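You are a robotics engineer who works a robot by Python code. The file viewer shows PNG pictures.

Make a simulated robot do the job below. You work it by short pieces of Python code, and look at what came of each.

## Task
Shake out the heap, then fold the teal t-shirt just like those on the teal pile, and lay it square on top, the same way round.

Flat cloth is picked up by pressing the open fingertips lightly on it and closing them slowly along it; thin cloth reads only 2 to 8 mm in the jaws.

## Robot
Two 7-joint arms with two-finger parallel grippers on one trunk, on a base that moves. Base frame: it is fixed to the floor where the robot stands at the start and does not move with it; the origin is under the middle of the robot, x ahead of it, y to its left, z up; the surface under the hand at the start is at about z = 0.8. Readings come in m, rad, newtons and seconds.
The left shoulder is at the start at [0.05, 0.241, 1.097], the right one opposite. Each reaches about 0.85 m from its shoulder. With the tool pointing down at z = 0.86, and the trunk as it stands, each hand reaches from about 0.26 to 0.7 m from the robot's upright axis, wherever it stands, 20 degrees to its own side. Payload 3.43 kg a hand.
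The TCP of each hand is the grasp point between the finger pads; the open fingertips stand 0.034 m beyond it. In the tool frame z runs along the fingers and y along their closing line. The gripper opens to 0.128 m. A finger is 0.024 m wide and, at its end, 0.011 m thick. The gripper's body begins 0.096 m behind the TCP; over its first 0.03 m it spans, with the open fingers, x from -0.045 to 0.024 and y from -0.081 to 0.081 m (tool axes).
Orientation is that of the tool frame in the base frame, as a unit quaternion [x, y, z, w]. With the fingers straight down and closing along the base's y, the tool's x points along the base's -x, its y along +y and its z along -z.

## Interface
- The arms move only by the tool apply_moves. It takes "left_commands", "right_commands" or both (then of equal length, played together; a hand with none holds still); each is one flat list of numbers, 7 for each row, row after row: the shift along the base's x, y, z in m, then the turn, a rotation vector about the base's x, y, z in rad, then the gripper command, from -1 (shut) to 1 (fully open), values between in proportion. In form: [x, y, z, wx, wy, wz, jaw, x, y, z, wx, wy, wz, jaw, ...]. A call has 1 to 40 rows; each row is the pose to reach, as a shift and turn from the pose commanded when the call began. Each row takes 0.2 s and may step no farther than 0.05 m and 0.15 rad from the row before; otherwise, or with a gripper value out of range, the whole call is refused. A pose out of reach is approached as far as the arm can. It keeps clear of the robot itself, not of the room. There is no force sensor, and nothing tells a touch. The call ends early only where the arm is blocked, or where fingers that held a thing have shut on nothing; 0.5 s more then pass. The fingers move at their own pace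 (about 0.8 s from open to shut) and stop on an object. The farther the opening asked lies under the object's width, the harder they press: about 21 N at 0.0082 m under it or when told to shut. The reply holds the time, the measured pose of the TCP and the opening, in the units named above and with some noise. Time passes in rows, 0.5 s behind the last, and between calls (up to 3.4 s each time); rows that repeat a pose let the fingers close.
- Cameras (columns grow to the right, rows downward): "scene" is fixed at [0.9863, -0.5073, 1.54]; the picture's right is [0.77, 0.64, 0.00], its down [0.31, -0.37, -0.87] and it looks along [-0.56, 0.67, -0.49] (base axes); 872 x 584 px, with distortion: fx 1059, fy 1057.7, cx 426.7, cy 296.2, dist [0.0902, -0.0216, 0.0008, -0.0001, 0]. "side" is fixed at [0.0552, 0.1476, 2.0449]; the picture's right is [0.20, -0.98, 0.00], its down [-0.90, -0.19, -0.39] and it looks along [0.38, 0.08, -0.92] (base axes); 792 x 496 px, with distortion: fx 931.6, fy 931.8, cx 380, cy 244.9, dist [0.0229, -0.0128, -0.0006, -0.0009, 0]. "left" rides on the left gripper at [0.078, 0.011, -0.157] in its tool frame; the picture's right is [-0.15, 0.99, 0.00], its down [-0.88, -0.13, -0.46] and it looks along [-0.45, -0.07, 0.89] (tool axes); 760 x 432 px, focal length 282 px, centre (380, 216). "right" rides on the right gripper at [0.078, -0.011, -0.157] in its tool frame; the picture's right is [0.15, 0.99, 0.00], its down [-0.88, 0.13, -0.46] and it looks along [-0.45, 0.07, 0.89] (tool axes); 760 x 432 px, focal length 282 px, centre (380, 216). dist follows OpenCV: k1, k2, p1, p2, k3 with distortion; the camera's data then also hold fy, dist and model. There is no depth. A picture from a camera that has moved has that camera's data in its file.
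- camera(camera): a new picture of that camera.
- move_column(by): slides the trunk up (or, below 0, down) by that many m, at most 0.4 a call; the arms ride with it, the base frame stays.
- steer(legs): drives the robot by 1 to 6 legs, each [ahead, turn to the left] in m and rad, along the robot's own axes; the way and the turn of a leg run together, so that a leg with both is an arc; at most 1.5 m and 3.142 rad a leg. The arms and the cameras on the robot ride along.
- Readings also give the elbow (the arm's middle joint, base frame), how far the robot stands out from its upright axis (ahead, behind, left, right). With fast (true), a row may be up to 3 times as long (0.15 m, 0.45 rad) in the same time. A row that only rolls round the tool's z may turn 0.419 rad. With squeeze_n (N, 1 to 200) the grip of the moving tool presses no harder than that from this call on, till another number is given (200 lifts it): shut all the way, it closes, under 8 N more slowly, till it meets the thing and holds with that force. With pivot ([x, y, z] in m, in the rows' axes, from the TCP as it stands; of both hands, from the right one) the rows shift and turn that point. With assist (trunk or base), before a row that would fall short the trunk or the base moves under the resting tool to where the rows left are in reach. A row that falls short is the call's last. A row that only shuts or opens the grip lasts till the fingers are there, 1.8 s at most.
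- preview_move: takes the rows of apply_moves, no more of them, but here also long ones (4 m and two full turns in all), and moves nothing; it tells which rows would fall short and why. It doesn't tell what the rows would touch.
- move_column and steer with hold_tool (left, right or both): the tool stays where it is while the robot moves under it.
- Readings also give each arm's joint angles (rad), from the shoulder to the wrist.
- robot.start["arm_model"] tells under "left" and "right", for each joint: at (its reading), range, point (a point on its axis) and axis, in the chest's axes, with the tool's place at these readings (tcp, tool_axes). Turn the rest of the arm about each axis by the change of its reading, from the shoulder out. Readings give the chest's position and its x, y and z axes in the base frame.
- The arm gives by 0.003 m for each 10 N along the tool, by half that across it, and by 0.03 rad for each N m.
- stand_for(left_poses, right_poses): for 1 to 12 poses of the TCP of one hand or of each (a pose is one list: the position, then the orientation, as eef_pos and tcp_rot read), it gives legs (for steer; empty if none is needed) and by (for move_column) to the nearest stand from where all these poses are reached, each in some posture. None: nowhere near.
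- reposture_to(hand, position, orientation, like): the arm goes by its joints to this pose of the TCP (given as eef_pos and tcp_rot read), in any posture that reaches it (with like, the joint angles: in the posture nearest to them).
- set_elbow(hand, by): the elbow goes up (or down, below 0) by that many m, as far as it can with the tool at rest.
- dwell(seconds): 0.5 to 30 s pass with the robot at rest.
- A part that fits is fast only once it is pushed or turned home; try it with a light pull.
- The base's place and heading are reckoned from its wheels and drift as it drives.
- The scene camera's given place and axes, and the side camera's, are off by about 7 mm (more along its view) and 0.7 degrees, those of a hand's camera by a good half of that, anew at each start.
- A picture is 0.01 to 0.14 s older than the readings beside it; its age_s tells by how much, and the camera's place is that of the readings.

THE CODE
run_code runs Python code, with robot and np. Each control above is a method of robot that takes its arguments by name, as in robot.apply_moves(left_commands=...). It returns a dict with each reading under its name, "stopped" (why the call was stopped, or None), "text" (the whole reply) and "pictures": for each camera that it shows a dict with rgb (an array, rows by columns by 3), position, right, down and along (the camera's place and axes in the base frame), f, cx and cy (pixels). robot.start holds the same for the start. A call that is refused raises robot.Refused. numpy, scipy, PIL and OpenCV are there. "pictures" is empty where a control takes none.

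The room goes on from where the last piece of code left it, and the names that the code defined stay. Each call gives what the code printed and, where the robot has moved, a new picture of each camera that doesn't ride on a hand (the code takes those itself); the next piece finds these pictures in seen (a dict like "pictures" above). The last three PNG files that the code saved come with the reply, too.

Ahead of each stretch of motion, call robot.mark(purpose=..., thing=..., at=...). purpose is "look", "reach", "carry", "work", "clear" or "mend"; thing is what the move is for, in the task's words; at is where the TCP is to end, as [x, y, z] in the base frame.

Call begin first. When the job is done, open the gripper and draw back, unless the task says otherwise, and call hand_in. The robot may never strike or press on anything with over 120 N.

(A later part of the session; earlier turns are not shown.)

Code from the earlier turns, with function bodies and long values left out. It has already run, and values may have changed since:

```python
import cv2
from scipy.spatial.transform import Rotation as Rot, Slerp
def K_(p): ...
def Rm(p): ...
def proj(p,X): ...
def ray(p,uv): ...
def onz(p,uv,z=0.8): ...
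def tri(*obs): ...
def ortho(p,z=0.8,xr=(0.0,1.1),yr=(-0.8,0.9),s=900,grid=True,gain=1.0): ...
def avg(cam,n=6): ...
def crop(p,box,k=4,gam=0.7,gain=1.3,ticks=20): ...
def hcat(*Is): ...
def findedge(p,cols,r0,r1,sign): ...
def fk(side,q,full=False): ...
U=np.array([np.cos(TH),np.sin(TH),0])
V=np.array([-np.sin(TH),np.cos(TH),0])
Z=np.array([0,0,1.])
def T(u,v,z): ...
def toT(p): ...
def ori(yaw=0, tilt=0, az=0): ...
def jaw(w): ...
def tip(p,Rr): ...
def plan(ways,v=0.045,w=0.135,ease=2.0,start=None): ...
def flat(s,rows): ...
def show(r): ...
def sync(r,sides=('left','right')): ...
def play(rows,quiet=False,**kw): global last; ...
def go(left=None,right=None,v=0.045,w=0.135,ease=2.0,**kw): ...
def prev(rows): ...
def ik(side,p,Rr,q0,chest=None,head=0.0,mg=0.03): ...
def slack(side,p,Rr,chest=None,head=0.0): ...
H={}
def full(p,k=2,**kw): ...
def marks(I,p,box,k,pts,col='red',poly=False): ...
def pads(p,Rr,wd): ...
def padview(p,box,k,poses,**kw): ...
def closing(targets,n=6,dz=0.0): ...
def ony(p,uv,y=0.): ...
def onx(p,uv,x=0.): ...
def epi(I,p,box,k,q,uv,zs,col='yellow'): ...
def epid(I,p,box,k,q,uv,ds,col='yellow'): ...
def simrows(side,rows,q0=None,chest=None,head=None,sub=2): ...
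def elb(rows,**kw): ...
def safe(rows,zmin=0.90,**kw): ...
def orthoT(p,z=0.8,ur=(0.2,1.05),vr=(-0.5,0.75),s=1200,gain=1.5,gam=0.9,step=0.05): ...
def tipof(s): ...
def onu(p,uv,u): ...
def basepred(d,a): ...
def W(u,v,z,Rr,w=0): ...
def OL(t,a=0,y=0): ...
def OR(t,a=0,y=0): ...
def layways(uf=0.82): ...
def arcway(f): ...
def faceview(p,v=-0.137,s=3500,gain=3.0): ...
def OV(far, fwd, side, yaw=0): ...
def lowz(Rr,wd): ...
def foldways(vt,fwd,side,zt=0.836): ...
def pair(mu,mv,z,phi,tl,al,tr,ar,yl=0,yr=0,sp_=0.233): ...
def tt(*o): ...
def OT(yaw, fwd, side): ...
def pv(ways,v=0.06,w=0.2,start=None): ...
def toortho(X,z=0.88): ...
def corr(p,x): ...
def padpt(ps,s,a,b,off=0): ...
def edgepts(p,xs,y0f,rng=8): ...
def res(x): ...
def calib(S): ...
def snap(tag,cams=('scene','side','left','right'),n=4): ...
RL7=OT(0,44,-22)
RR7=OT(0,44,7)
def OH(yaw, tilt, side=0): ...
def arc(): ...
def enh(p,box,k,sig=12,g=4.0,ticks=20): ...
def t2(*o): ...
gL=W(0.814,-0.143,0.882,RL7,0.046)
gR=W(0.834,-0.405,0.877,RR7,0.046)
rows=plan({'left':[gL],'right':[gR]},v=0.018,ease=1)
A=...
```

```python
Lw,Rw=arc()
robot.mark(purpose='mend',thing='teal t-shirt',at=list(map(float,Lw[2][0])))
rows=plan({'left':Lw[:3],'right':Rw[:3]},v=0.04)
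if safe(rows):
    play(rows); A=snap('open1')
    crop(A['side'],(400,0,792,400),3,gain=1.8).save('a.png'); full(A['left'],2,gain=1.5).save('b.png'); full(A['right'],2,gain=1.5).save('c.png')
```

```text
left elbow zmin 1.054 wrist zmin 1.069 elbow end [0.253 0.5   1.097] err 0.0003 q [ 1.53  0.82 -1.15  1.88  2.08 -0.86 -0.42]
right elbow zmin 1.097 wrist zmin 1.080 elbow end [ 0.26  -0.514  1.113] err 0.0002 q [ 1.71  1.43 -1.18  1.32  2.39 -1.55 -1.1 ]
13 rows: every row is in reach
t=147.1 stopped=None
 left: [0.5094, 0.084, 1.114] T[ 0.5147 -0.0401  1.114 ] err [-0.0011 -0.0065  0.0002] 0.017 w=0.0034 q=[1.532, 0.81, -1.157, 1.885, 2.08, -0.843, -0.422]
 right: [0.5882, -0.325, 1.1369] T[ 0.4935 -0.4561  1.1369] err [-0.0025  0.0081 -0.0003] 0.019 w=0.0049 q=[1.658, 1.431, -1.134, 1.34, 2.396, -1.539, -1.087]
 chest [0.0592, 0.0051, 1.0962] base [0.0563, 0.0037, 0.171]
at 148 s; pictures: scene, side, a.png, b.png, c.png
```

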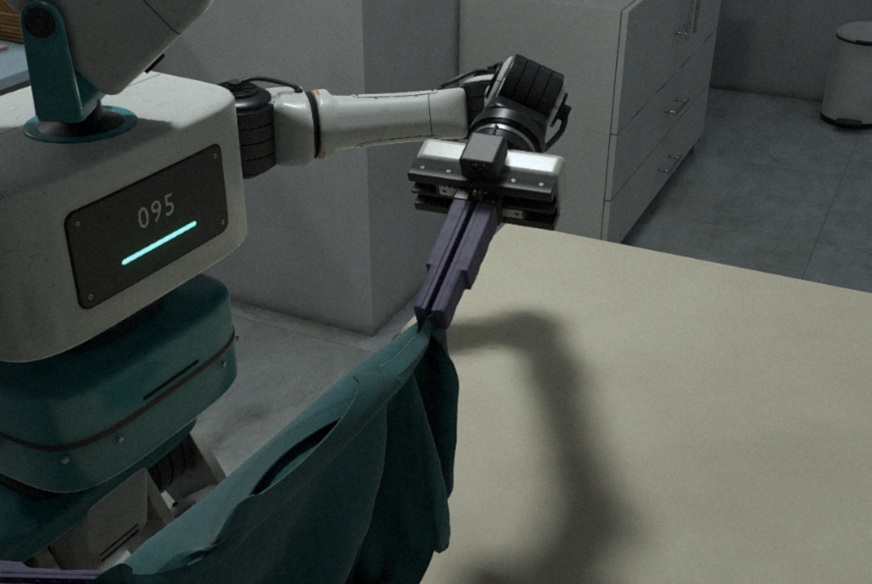

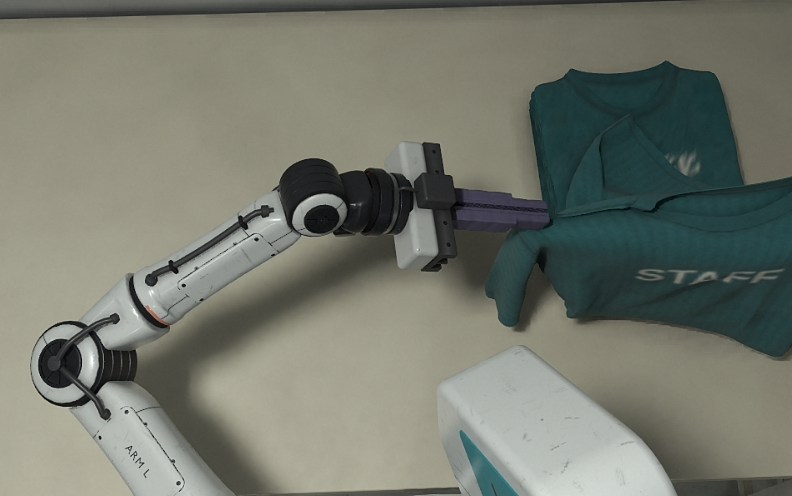

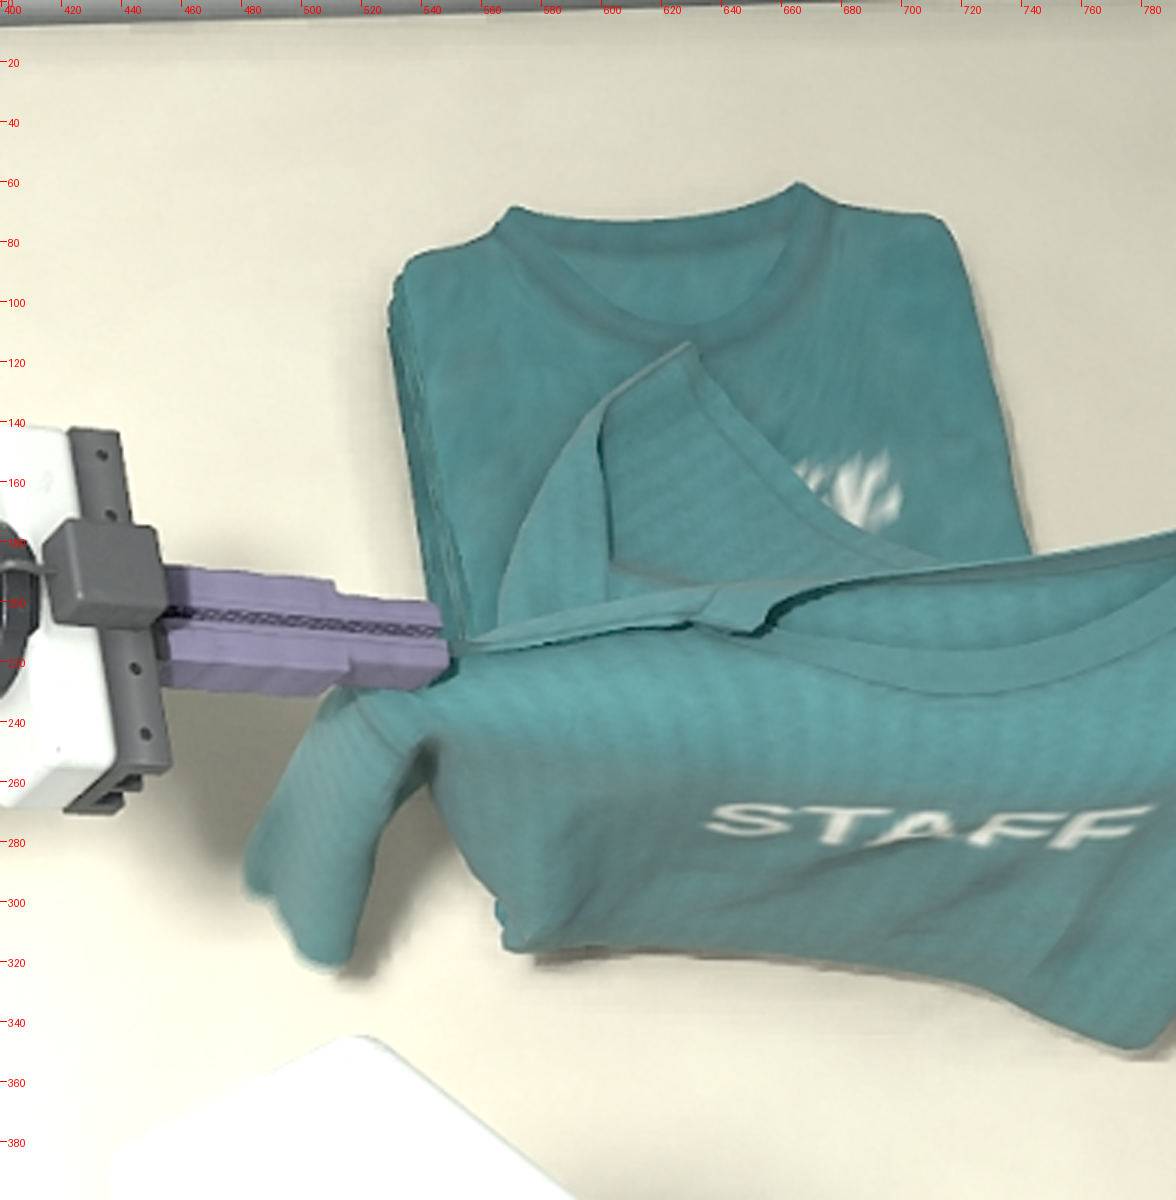

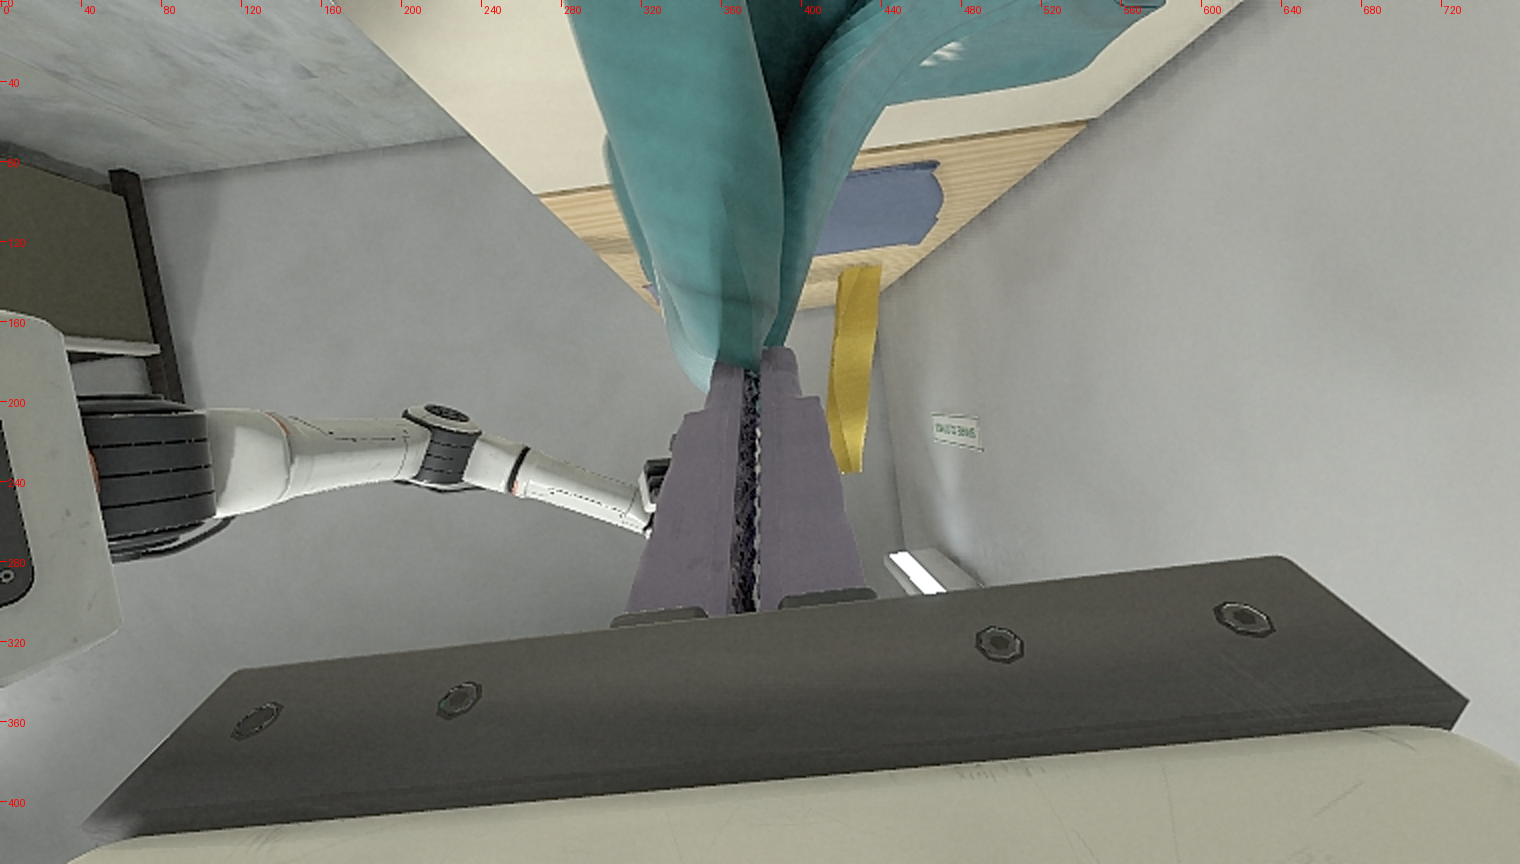

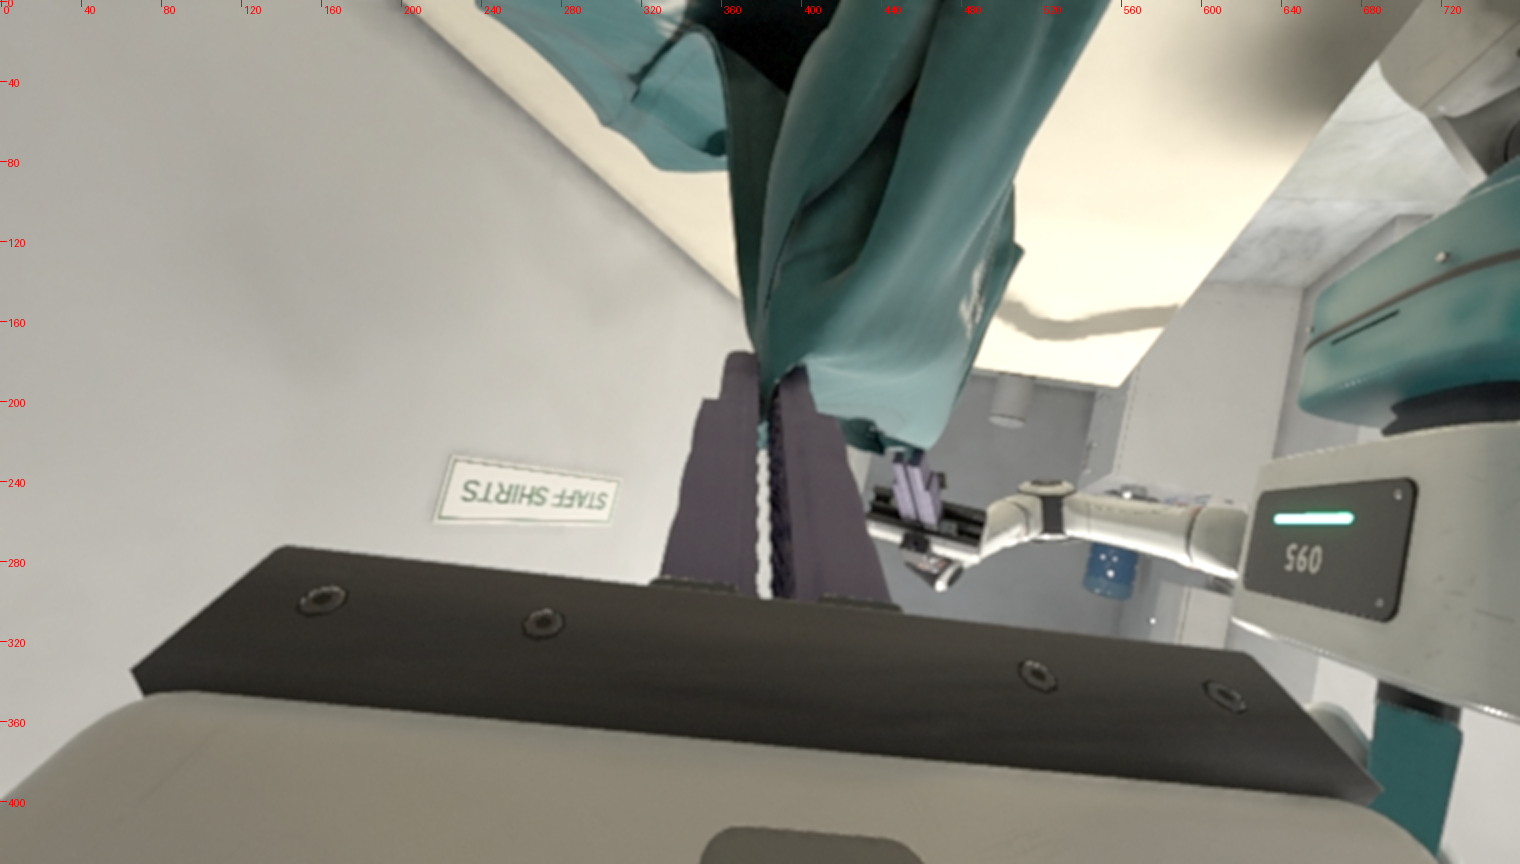

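```python
def toolpose(S,s):
    p=S[s]; Mc=np.array([p['right'],p['down'],p['along']]).T
    q=H['g7'][s]; Mq=np.array([q['right'],q['down'],q['along']]).T; r=H['g7_r']
    Rq=Rot.from_quat(r[s+'_tcp_rot']).as_matrix(); pq=np.array(r[s+'_eef_pos'])
    Rt=Mc@Mq.T@Rq; return np.array(p['position'])+Mc@Mq.T@(pq-q['position']),Rot.from_matrix(Rt)
def tdir(x): return np.round([x@U,x@V,x@Z],2).tolist()
for k in ['pre2c','g2','spread','shake','laid','pre3','g3','fold1','pre4','g4','fold2','pre5','g5','drag','fold3','pre6','g6','hang','placed']:
    for s in ('left','right'):
        if s in H[k]:
            p,Rr=toolpose(H[k],s); M=Rr.as_matrix(); print(k,s[0],'tip',np.round(toT(p+0.034*M[:,2]),3),'dir',tdir(M[:,2]),'close',tdir(M[:,1]),'cam',tdir(M[:,0]))
def sv(k): return orthoT(H[k]['side'],0.805,(0.22,1.0),(-0.25,0.75),750,gain=1.6,step=0.1)
hcat(sv('spread'),sv('pre3')).save('a.png'); hcat(sv('fold1'),sv('g4')).save('b.png'); hcat(sv('pre5'),sv('drag')).save('c.png')
```

```text
pre2c l tip [0.49  0.051 1.065] dir [0.41, -0.9, 0.17] close [0.91, 0.41, -0.0] cam [0.07, -0.16, -0.99]
pre2c r tip [0.516 0.013 1.638] dir [0.93, 0.27, 0.26] close [-0.37, 0.79, 0.49] cam [0.07, 0.55, -0.83]
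g2 l tip [0.494 0.037 1.067] dir [0.41, -0.9, 0.17] close [0.91, 0.41, -0.0] cam [0.07, -0.16, -0.99]
g2 r tip [0.516 0.013 1.638] dir [0.93, 0.27, 0.26] close [-0.37, 0.79, 0.49] cam [0.07, 0.55, -0.83]
spread l tip [0.461 0.499 1.48 ] dir [0.96, -0.17, -0.21] close [0.23, 0.14, 0.96] cam [0.13, 0.98, -0.17]
spread r tip [ 0.46  -0.069  1.48 ] dir [0.85, 0.49, -0.18] close [-0.38, 0.36, -0.85] cam [0.35, -0.79, -0.5]
shake l tip [0.44  0.505 1.45 ] dir [0.96, -0.17, -0.21] close [0.23, 0.14, 0.96] cam [0.13, 0.98, -0.17]
shake r tip [ 0.44  -0.075  1.449] dir [0.85, 0.49, -0.18] close [-0.38, 0.36, -0.85] cam [0.36, -0.79, -0.5]
laid l tip [0.82  0.528 0.845] dir [0.65, 0.17, -0.74] close [0.76, -0.06, 0.65] cam [-0.07, 0.98, 0.17]
laid r tip [ 0.828 -0.05   0.84 ] dir [0.66, 0.09, -0.75] close [-0.75, 0.04, -0.66] cam [0.03, -1.0, -0.09]
pre3 l tip [0.665 0.469 0.875] dir [0.27, 0.12, -0.96] close [-0.42, 0.91, 0.0] cam [-0.87, -0.4, -0.29]
pre3 r tip [ 0.827 -0.049  0.84 ] dir [0.66, 0.09, -0.75] close [-0.75, 0.04, -0.66] cam [0.03, -1.0, -0.09]
g3 l tip [0.672 0.454 0.835] dir [0.07, 0.09, -0.99] close [-0.46, 0.88, 0.05] cam [-0.88, -0.46, -0.1]
g3 r tip [ 0.827 -0.049  0.84 ] dir [0.66, 0.09, -0.75] close [-0.75, 0.04, -0.66] cam [0.03, -1.0, -0.09]
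fold1 l tip [0.592 0.442 0.827] dir [0.19, 0.09, -0.98] close [-0.42, 0.91, 0.0] cam [-0.89, -0.41, -0.21]
fold1 r tip [ 0.727 -0.046  0.828] dir [0.7, 0.07, -0.71] close [-0.71, 0.03, -0.7] cam [0.03, -1.0, -0.07]
pre4 l tip [0.3   0.466 0.875] dir [0.13, 0.07, -0.99] close [0.88, 0.46, 0.14] cam [-0.47, 0.89, -0.0]
pre4 r tip [ 0.414 -0.034  0.875] dir [0.14, -0.0, -0.99] close [-0.99, 0.0, -0.14] cam [-0.0, -1.0, 0.0]
g4 l tip [0.308 0.472 0.803] dir [0.08, 0.04, -1.0] close [0.87, 0.48, 0.09] cam [-0.48, 0.88, 0.0]
g4 r tip [ 0.435 -0.026  0.802] dir [0.09, 0.0, -1.0] close [-1.0, 0.0, -0.09] cam [-0.0, -1.0, -0.0]
fold2 l tip [0.698 0.45  0.833] dir [0.2, 0.06, -0.98] close [0.92, -0.36, 0.16] cam [0.34, 0.93, 0.13]
fold2 r tip [ 0.574 -0.034  0.824] dir [-0.17, -0.0, -0.99] close [-0.99, 0.0, 0.17] cam [0.0, -1.0, 0.0]
pre5 l tip [ 0.751 -0.042  0.875] dir [0.4, -0.07, -0.91] close [0.07, -0.99, 0.1] cam [0.91, 0.1, 0.39]
pre5 r tip [ 0.532 -0.04   0.875] dir [0.21, 0.0, -0.98] close [-0.04, 1.0, -0.0] cam [-0.98, -0.04, -0.21]
g5 l tip [ 0.761 -0.032  0.809] dir [0.46, 0.08, -0.89] close [0.0, -1.0, -0.09] cam [0.89, -0.04, 0.46]
g5 r tip [ 0.53  -0.03   0.804] dir [0.11, 0.09, -0.99] close [0.0, 1.0, 0.09] cam [-0.99, 0.01, -0.11]
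drag l tip [ 0.761 -0.156  1.1  ] dir [0.74, -0.18, -0.64] close [-0.0, -0.97, 0.26] cam [0.67, 0.19, 0.72]
drag r tip [ 0.53  -0.155  1.1  ] dir [0.37, 0.08, -0.93] close [0.0, 1.0, 0.09] cam [-0.93, 0.04, -0.37]
fold3 l tip [0.776 0.225 0.838] dir [0.46, -0.33, -0.83] close [-0.01, -0.93, 0.37] cam [0.89, 0.16, 0.43]
fold3 r tip [0.544 0.238 0.837] dir [0.2, 0.53, -0.83] close [0.0, 0.84, 0.54] cam [-0.98, 0.11, -0.16]
pre6 l tip [ 0.76  -0.029  0.884] dir [0.45, 0.06, -0.89] close [-0.01, -1.0, -0.07] cam [0.89, -0.04, 0.45]
pre6 r tip [ 0.53  -0.021  0.884] dir [0.1, 0.1, -0.99] close [0.0, 0.99, 0.1] cam [-0.99, 0.01, -0.1]
g6 l tip [ 0.767 -0.019  0.815] dir [0.51, 0.13, -0.85] close [0.03, -0.99, -0.14] cam [0.86, -0.05, 0.51]
g6 r tip [ 0.534 -0.005  0.809] dir [0.11, 0.18, -0.98] close [-0.03, 0.98, 0.18] cam [-0.99, -0.01, -0.11]
hang l tip [ 0.864 -0.154  1.21 ] dir [0.89, -0.45, -0.07] close [0.12, 0.09, 0.99] cam [0.44, 0.89, -0.13]
hang r tip [ 0.867 -0.385  1.208] dir [0.99, -0.08, -0.1] close [-0.11, -0.02, -0.99] cam [-0.08, -1.0, 0.03]
placed l tip [ 0.547 -0.156  0.891] dir [0.8, -0.32, -0.5] close [0.51, -0.06, 0.86] cam [0.31, 0.94, -0.12]
placed r tip [ 0.563 -0.386  0.89 ] dir [0.88, 0.06, -0.47] close [-0.47, -0.03, -0.88] cam [0.07, -1.0, 0.0]
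at 148 s; pictures: a.png, b.png, c.png
```

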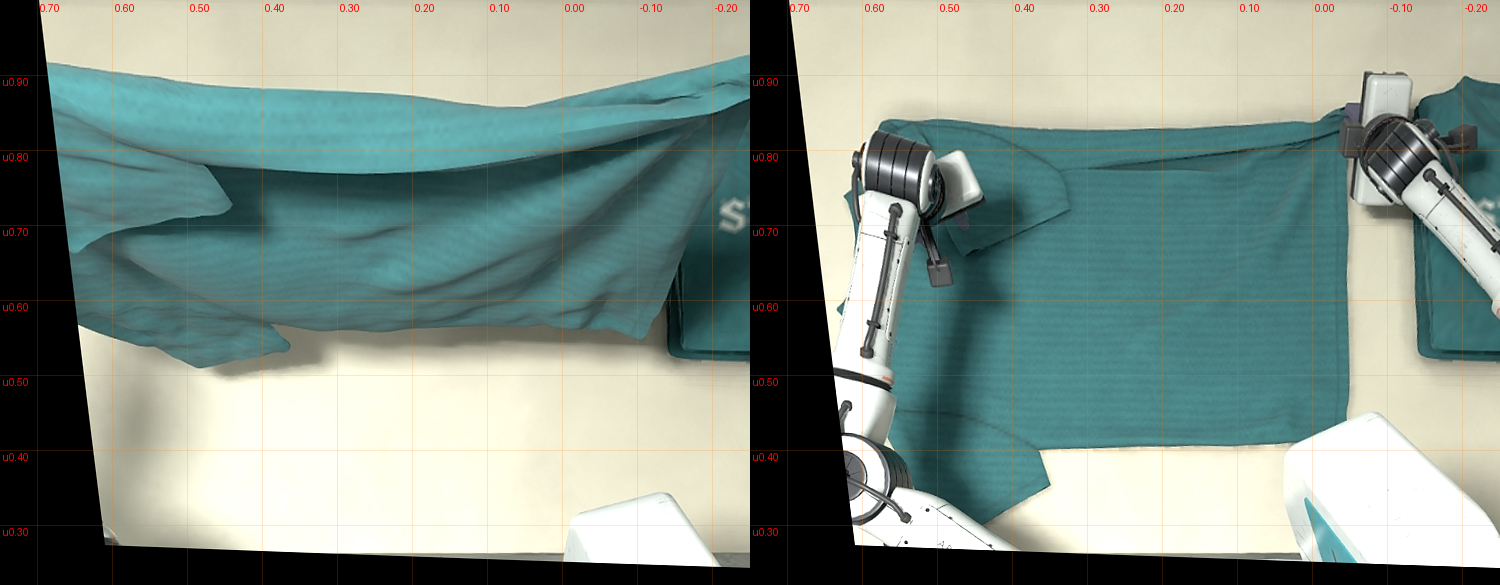

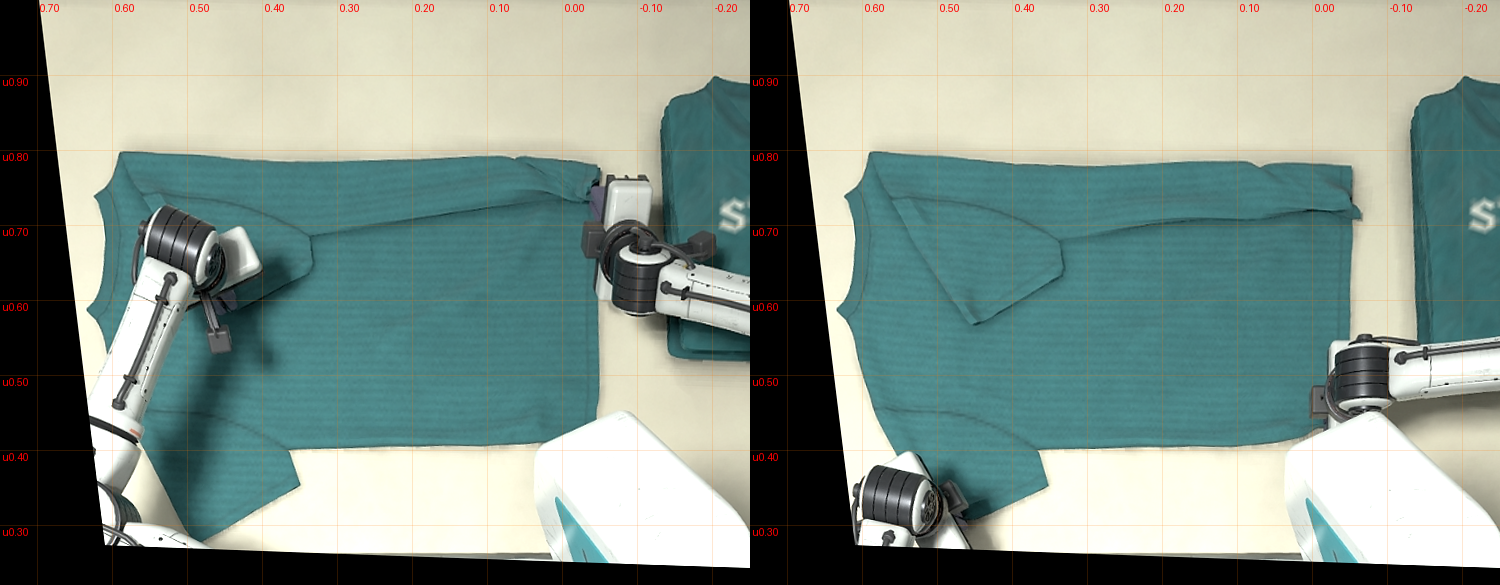

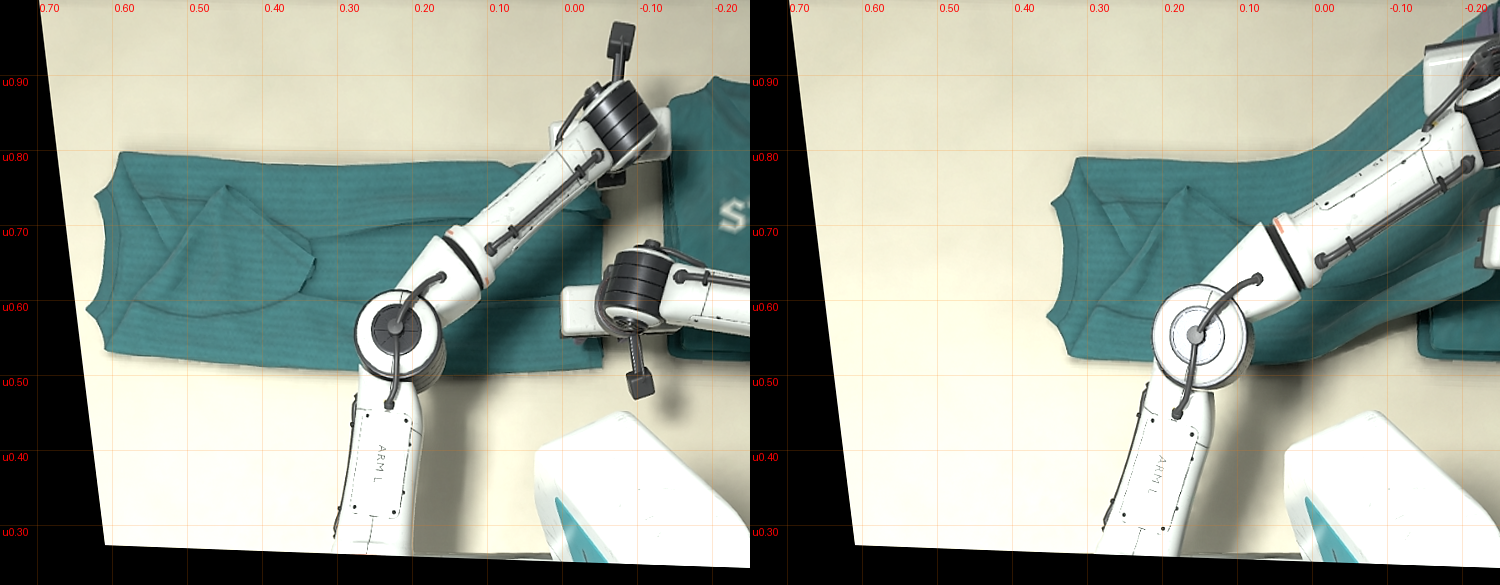

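```python
A=H['open1']
print('hem corner',[toT(onz(A['side'],(629,114),z)) for z in (0.86,0.87)],toT(onz(A['side'],(600,135),0.865)),toT(onz(A['side'],(570,180),0.865)))
L1=[W(0.505,-0.045,1.09,OH(-100,52)),W(0.49,-0.02,1.08,OH(-120,35))]
R1=[W(0.53,-0.385,1.06,OT(90,22,42)),W(0.56,-0.32,0.975,OT(100,15,25))]
L2=[W(0.48,0.0,1.08,OH(-140,25)),W(0.47,0.03,1.08,OH(-160,15))]
R2=[W(0.62,-0.33,1.02,OT(115,20,5),0.05),W(0.76,-0.255,0.95,OH(140,-30),0.044)]
gR=W(0.775,-0.265,0.865,OH(140,-33),0.0)
L3=[L2[-1],W(0.50,0.20,1.20,OT(-195,15,10)),W(0.52,0.42,1.33,OT(-240,35,20)),W(0.46,0.50,1.33,OT(-262,45,20)),W(0.6,0.53,1.05,OT(-262,40,20)),W(0.82,0.53,0.845,OT(-262,40,20))]
R3=[gR,W(0.70,-0.2,1.1,OT(130,35,-10)),W(0.55,-0.1,1.33,OT(100,50,0)),W(0.46,-0.07,1.33,OT(90,55,0)),W(0.6,-0.05,1.05,OT(90,42,0)),W(0.828,-0.05,0.84,OT(90,42,0))]
ways={'left':L1+L2+L3,'right':R1+R2+R3}
print(pv(ways))
rows=plan(ways); print(len(rows['left']))
for s in rows:
    o=simrows(s,rows[s])
    for i in list(range(0,len(o),4))+[len(o)-1]: print(s,i,np.round(o[i][0],2),toT(o[i][1]),toT(o[i][2]),round(o[i][3],4))
```

```text
hem corner [array([ 0.7815, -0.2647,  0.86  ]), array([ 0.7757, -0.2614,  0.87  ])] [ 0.7452 -0.2163  0.865 ] [ 0.6742 -0.1647  0.865 ]
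left hand would fall short: row 19, 20, 21, 22, 23, 24, 25, 26, 27, 28, 29, 30, 31, 32, 33, 34, 35 (row 19: joint 6, 7 at its end (1 is at the shoulder); short by 0.028 m and 0.105 rad; another posture of the arm reaches the last pose; with assist the robot looks for a place from which the rows are in reach)
49
left 0 [ 1.56  0.8  -1.15  1.83  2.12 -0.95 -0.47] [0.3697 0.4198 1.1008] [0.5072 0.1799 1.2189] 0.0002
left 4 [ 1.72  0.56 -1.19  1.47  2.22 -1.52 -0.79] [0.4033 0.3584 1.144 ] [0.559  0.1412 1.2818] 0.0002
left 8 [ 1.83  0.38 -1.23  1.27  2.18 -1.86 -1.11] [0.4154 0.3049 1.1769] [0.5698 0.0882 1.317 ] 0.0003
left 12 [ 1.9   0.34 -1.29  1.27  2.16 -1.98 -1.38] [0.411  0.2941 1.1992] [0.5509 0.065  1.3345] 0.0002
left 16 [ 1.98  0.34 -1.38  1.31  2.17 -1.98 -1.54] [0.4031 0.2946 1.2185] [0.5357 0.054  1.3408] 0.0002
left 20 [ 2.34  0.44 -1.67  1.41  2.16 -1.98 -2.06] [0.3416 0.3279 1.2957] [0.4784 0.0832 1.4043] 0.0002
left 24 [ 2.68  0.62 -1.9   1.45  2.03 -1.98 -2.76] [0.2595 0.3829 1.3297] [0.4235 0.1753 1.4725] 0.0002
left 28 [ 2.79  0.82 -1.85  1.73  1.76 -1.98 -2.97] [0.2219 0.4356 1.3061] [0.3483 0.2088 1.4577] 0.1229
left 32 [ 2.89  0.97 -1.89  2.22  1.57 -1.98 -2.97] [0.1954 0.4691 1.279 ] [0.2788 0.1915 1.3591] 0.2643
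left 36 [ 2.89  0.95 -2.44  2.44  1.15 -1.78 -2.97] [0.2042 0.4674 1.2777] [0.3361 0.2032 1.2208] 0.2775
left 40 [ 2.89  1.03 -2.44  2.48  1.24 -1.71 -2.97] [0.2    0.4831 1.2569] [0.3289 0.2148 1.2145] 0.254
left 44 [ 2.29  1.12 -2.44  2.    0.66 -1.24 -2.97] [0.2646 0.4922 1.1818] [0.4805 0.3012 1.0965] 0.2105
left 48 [ 1.69  0.92 -2.44  1.02  0.24 -0.18 -2.97] [0.3406 0.4519 1.1054] [0.5952 0.4779 0.9476] 0.1004
left 48 [ 1.69  0.92 -2.44  1.02  0.24 -0.18 -2.97] [0.3406 0.4519 1.1054] [0.5952 0.4779 0.9476] 0.1004
right 0 [ 1.66  1.41 -1.14  1.35  2.34 -1.55 -1.12] [ 0.1357 -0.5604  1.1106] [ 0.392  -0.621   1.2557] 0.0002
right 4 [ 1.62  1.23 -1.24  1.6   2.01 -1.45 -1.21] [ 0.1919 -0.547   1.1084] [ 0.4634 -0.4818  1.2197] 0.0002
right 8 [ 1.76  0.94 -1.32  1.53  1.68 -1.61 -1.33] [ 0.2678 -0.5057  1.1383] [ 0.5126 -0.3792  1.2585] 0.0002
right 12 [ 1.82  0.48 -1.5   1.13  1.37 -1.61 -1.67] [ 0.3582 -0.3964  1.1667] [ 0.607  -0.2474  1.2463] 0.0002
right 16 [ 1.63  0.18 -1.69  0.8   1.15 -1.37 -1.83] [ 0.3967 -0.31    1.113 ] [ 0.6631 -0.171   1.1051] 0.0002
right 20 [ 1.79  0.35 -1.59  1.16  1.19 -1.47 -1.63] [ 0.3759 -0.3615  1.1597] [ 0.6064 -0.1733  1.2018] 0.0002
right 24 [ 2.02  0.38 -1.42  1.3   1.32 -1.65 -1.44] [ 0.3487 -0.3686  1.2273] [ 0.5219 -0.1566  1.3514] 0.0002
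right 28 [ 2.27  0.28 -1.26  1.24  1.41 -1.8  -1.07] [ 0.3143 -0.3364  1.2963] [ 0.4162 -0.1218  1.4806] 0.0002
right 32 [ 2.42  0.27 -1.13  1.52  1.49 -1.93 -0.47] [ 0.2807 -0.3328  1.3295] [ 0.274  -0.0812  1.4939] 0.0002
right 36 [ 2.26  0.28 -1.2   1.75  1.48 -1.87 -0.19] [ 0.3155 -0.3377  1.2944] [ 0.3001 -0.0594  1.407 ] 0.0002
right 40 [ 1.96  0.3  -1.42  1.81  1.25 -1.64 -0.15] [ 0.3647 -0.3442  1.2132] [ 0.4026 -0.051   1.2678] 0.0002
right 44 [ 1.7   0.2  -1.62  1.47  1.   -1.31 -0.29] [ 0.3929 -0.318   1.1358] [ 0.5236 -0.0473  1.1366] 0.0002
right 48 [ 1.49 -0.12 -1.64  0.61  1.04 -0.93 -0.7 ] [ 0.3992 -0.2175  1.0707] [ 0.6471 -0.05    1.0407] 0.0002
right 48 [ 1.49 -0.12 -1.64  0.61  1.04 -0.93 -0.7 ] [ 0.3992 -0.2175  1.0707] [ 0.6471 -0.05    1.0407] 0.0002
at 150 s; pictures: scene, side
```

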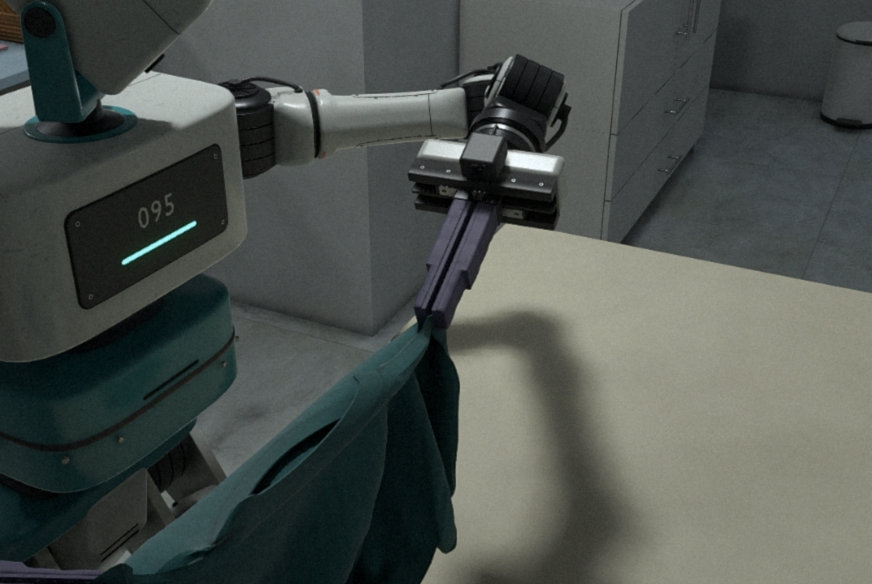

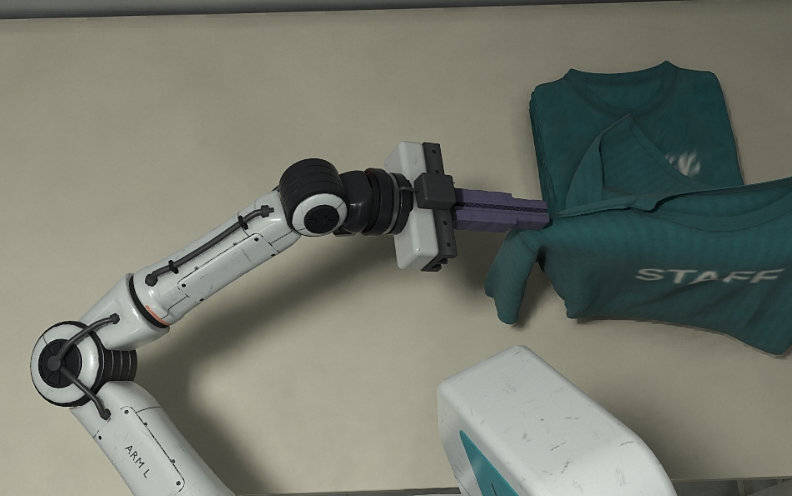

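```python
L1=[W(0.505,-0.05,1.09,OT(-95,5,-52)),W(0.49,-0.03,1.08,OT(-110,15,-40))]
R1=[W(0.53,-0.385,1.06,OT(90,22,42)),W(0.56,-0.325,0.975,OT(100,15,25))]
rows=plan({'left':L1,'right':R1},v=0.04)
l_=rows['left'][-1]; r_=rows['right'][-1]
rows['left']+=[l_]; rows['right']+=[[r_[0],r_[1],0.05]]
st={'left':l_,'right':rows['right'][-1]}
L2=[W(0.485,-0.01,1.08,OT(-125,22,-32)),W(0.48,0.01,1.08,OT(-140,28,-25))]
R2=[W(0.62,-0.35,1.02,OT(115,20,5),0.05),W(0.755,-0.26,0.96,OH(140,-30),0.044)]
r2=plan({'left':L2,'right':R2},v=0.045,start=st)
for s in rows: rows[s]+=r2[s]
robot.mark(purpose='mend',thing='teal t-shirt',at=list(map(float,R2[-1][0])))
if safe(rows):
    play(rows); A=snap('pre8')
    crop(A['side'],(400,0,792,400),3,gain=1.8).save('a.png'); full(A['left'],2,gain=1.5).save('b.png'); full(A['right'],2,gain=1.5).save('c.png')
```

```text
left elbow zmin 1.104 wrist zmin 1.219 elbow end [0.252 0.473 1.211] err 0.0003 q [ 2.03  0.71 -1.3   2.15  1.67 -1.44 -0.72]
right elbow zmin 1.111 wrist zmin 1.194 elbow end [ 0.455 -0.214  1.154] err 0.0002 q [ 1.76  0.2  -1.61  0.83  1.22 -1.53 -1.9 ]
18 rows: every row is in reach
t=155.2 stopped=None
 left: [0.4451, 0.1331, 1.107] T[0.464  0.0229 1.107 ] err [-0.0001  0.0002 -0.0002] 0.004 w=0.0034 q=[2.021, 0.712, -1.297, 2.157, 1.663, -1.44, -0.723]
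 right: [0.7797, -0.0648, 0.9897] T[ 0.7416 -0.2492  0.9897] err [-0.0003 -0.0002  0.0003] 0.007 w=0.0441 q=[1.759, 0.195, -1.611, 0.829, 1.208, -1.534, -1.897]
 chest [0.0591, 0.005, 1.0971] base [0.0563, 0.0037, 0.171]
at 156 s; pictures: scene, side, a.png, b.png, c.png
```

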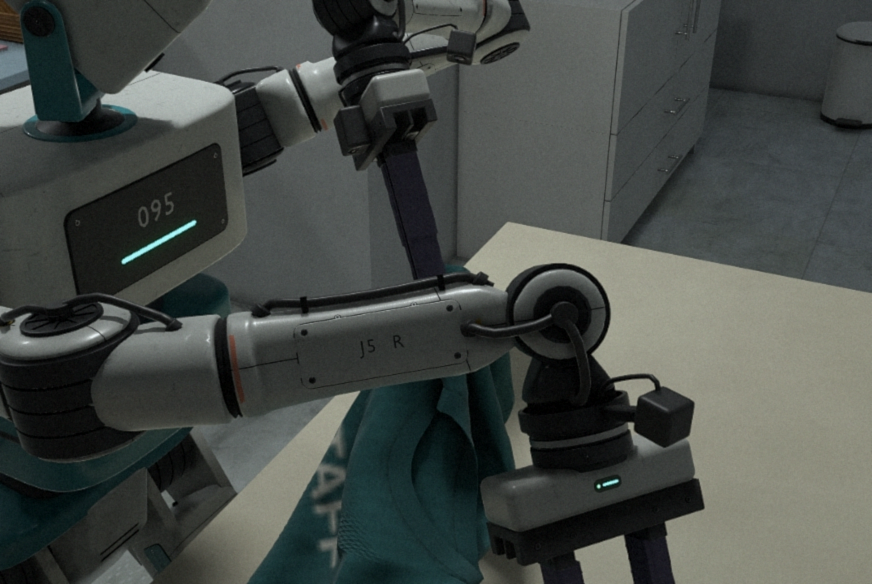

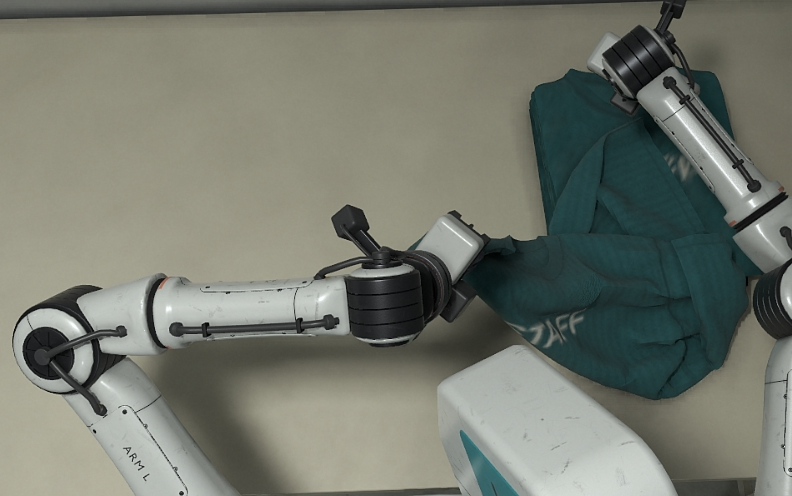

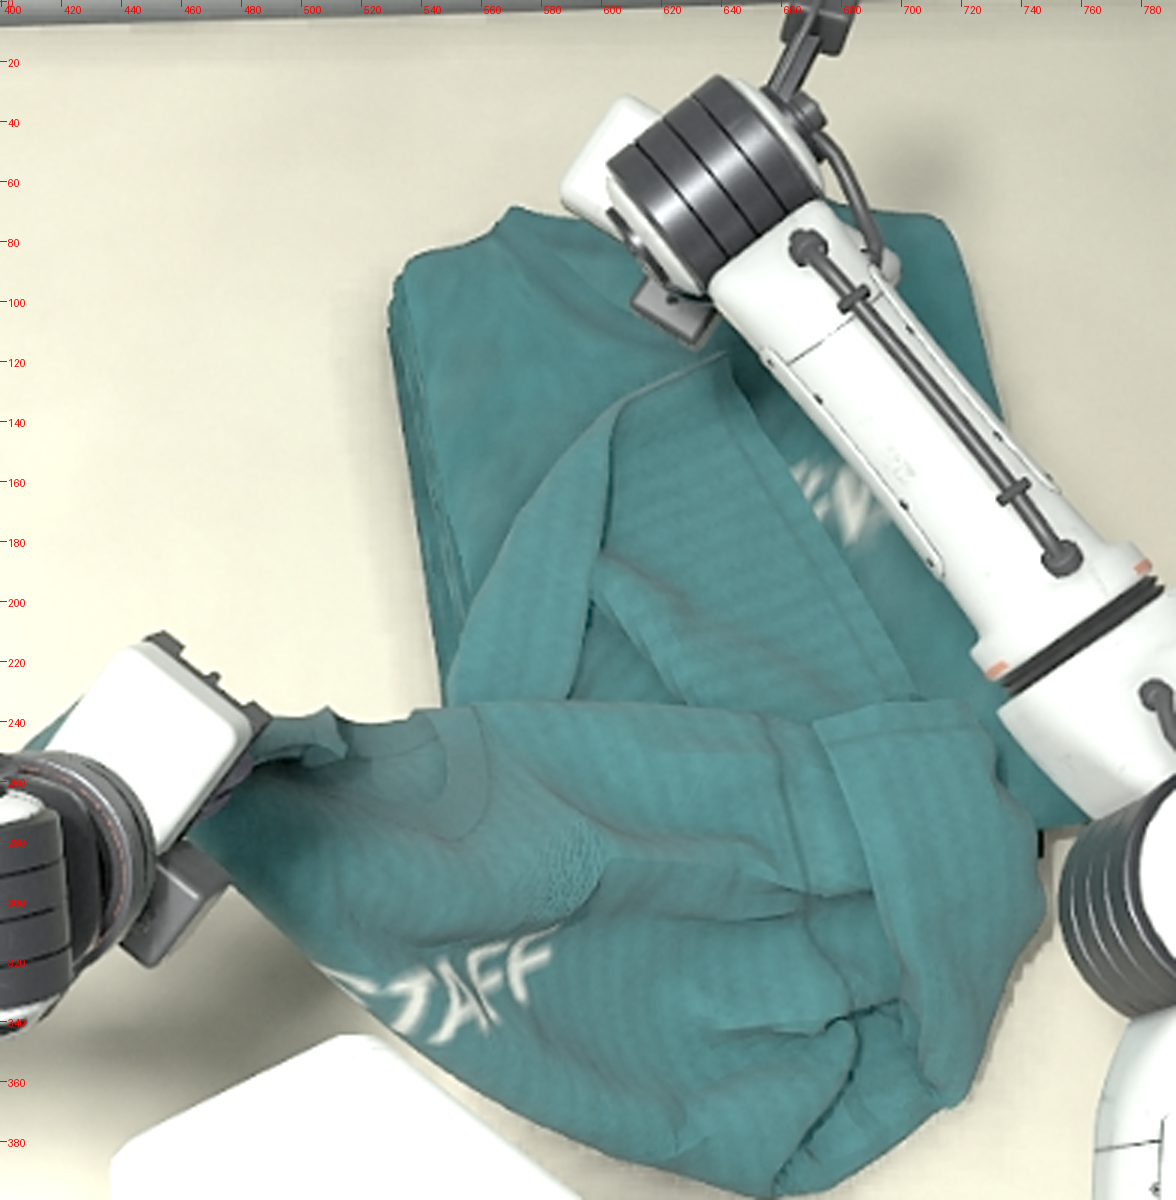

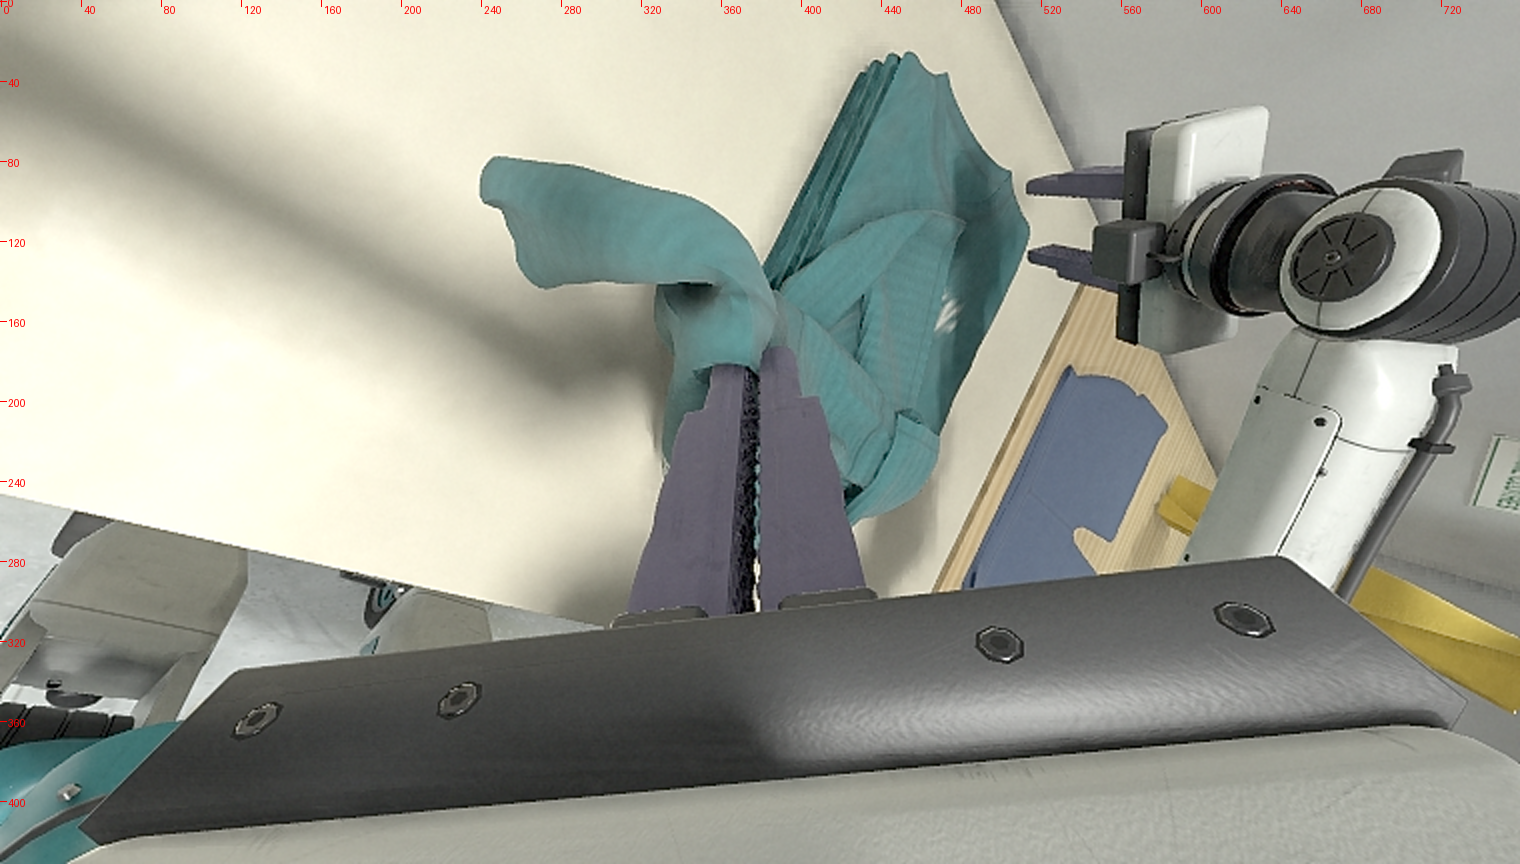

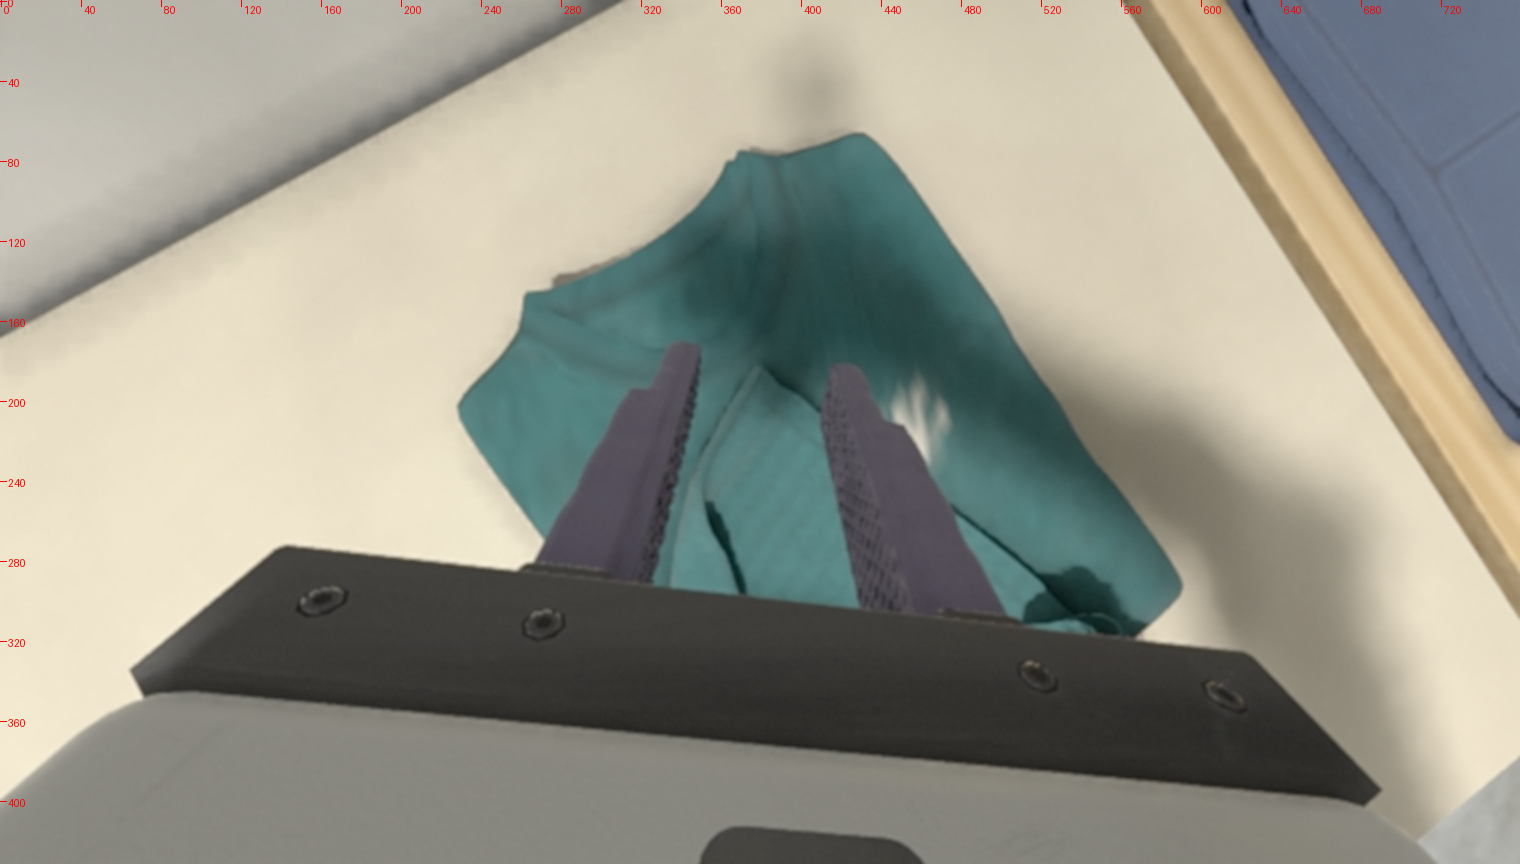

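```python
print('corner',tt(('side',(642,117)),('right',(379,182)),('left',(482,110))))
print('flap start',tt(('side',(603,140)),('right',(353,250))))
print([toT(onz(A['side'],uv,0.865)) for uv in [(625,124),(605,134),(660,150),(680,185)]])
hcat(crop(A['left'],(400,70,520,170),6,gain=1.6),crop(A['right'],(320,160,440,270),6,gain=1.6)).save('a.png')
crop(A['side'],(580,95,700,190),8,gain=2).save('b.png')
```

```text
corner ([0.7691, -0.2769, 0.8745], [1.3, 0.9, 0.7])
flap start ([0.727, -0.2161, 0.8814], [1.1, 1.6])
[array([ 0.7621, -0.2549,  0.865 ]), array([ 0.7466, -0.2238,  0.865 ]), array([ 0.7177, -0.2994,  0.865 ]), array([ 0.661 , -0.3192,  0.865 ])]
at 156 s; pictures: a.png, b.png
```

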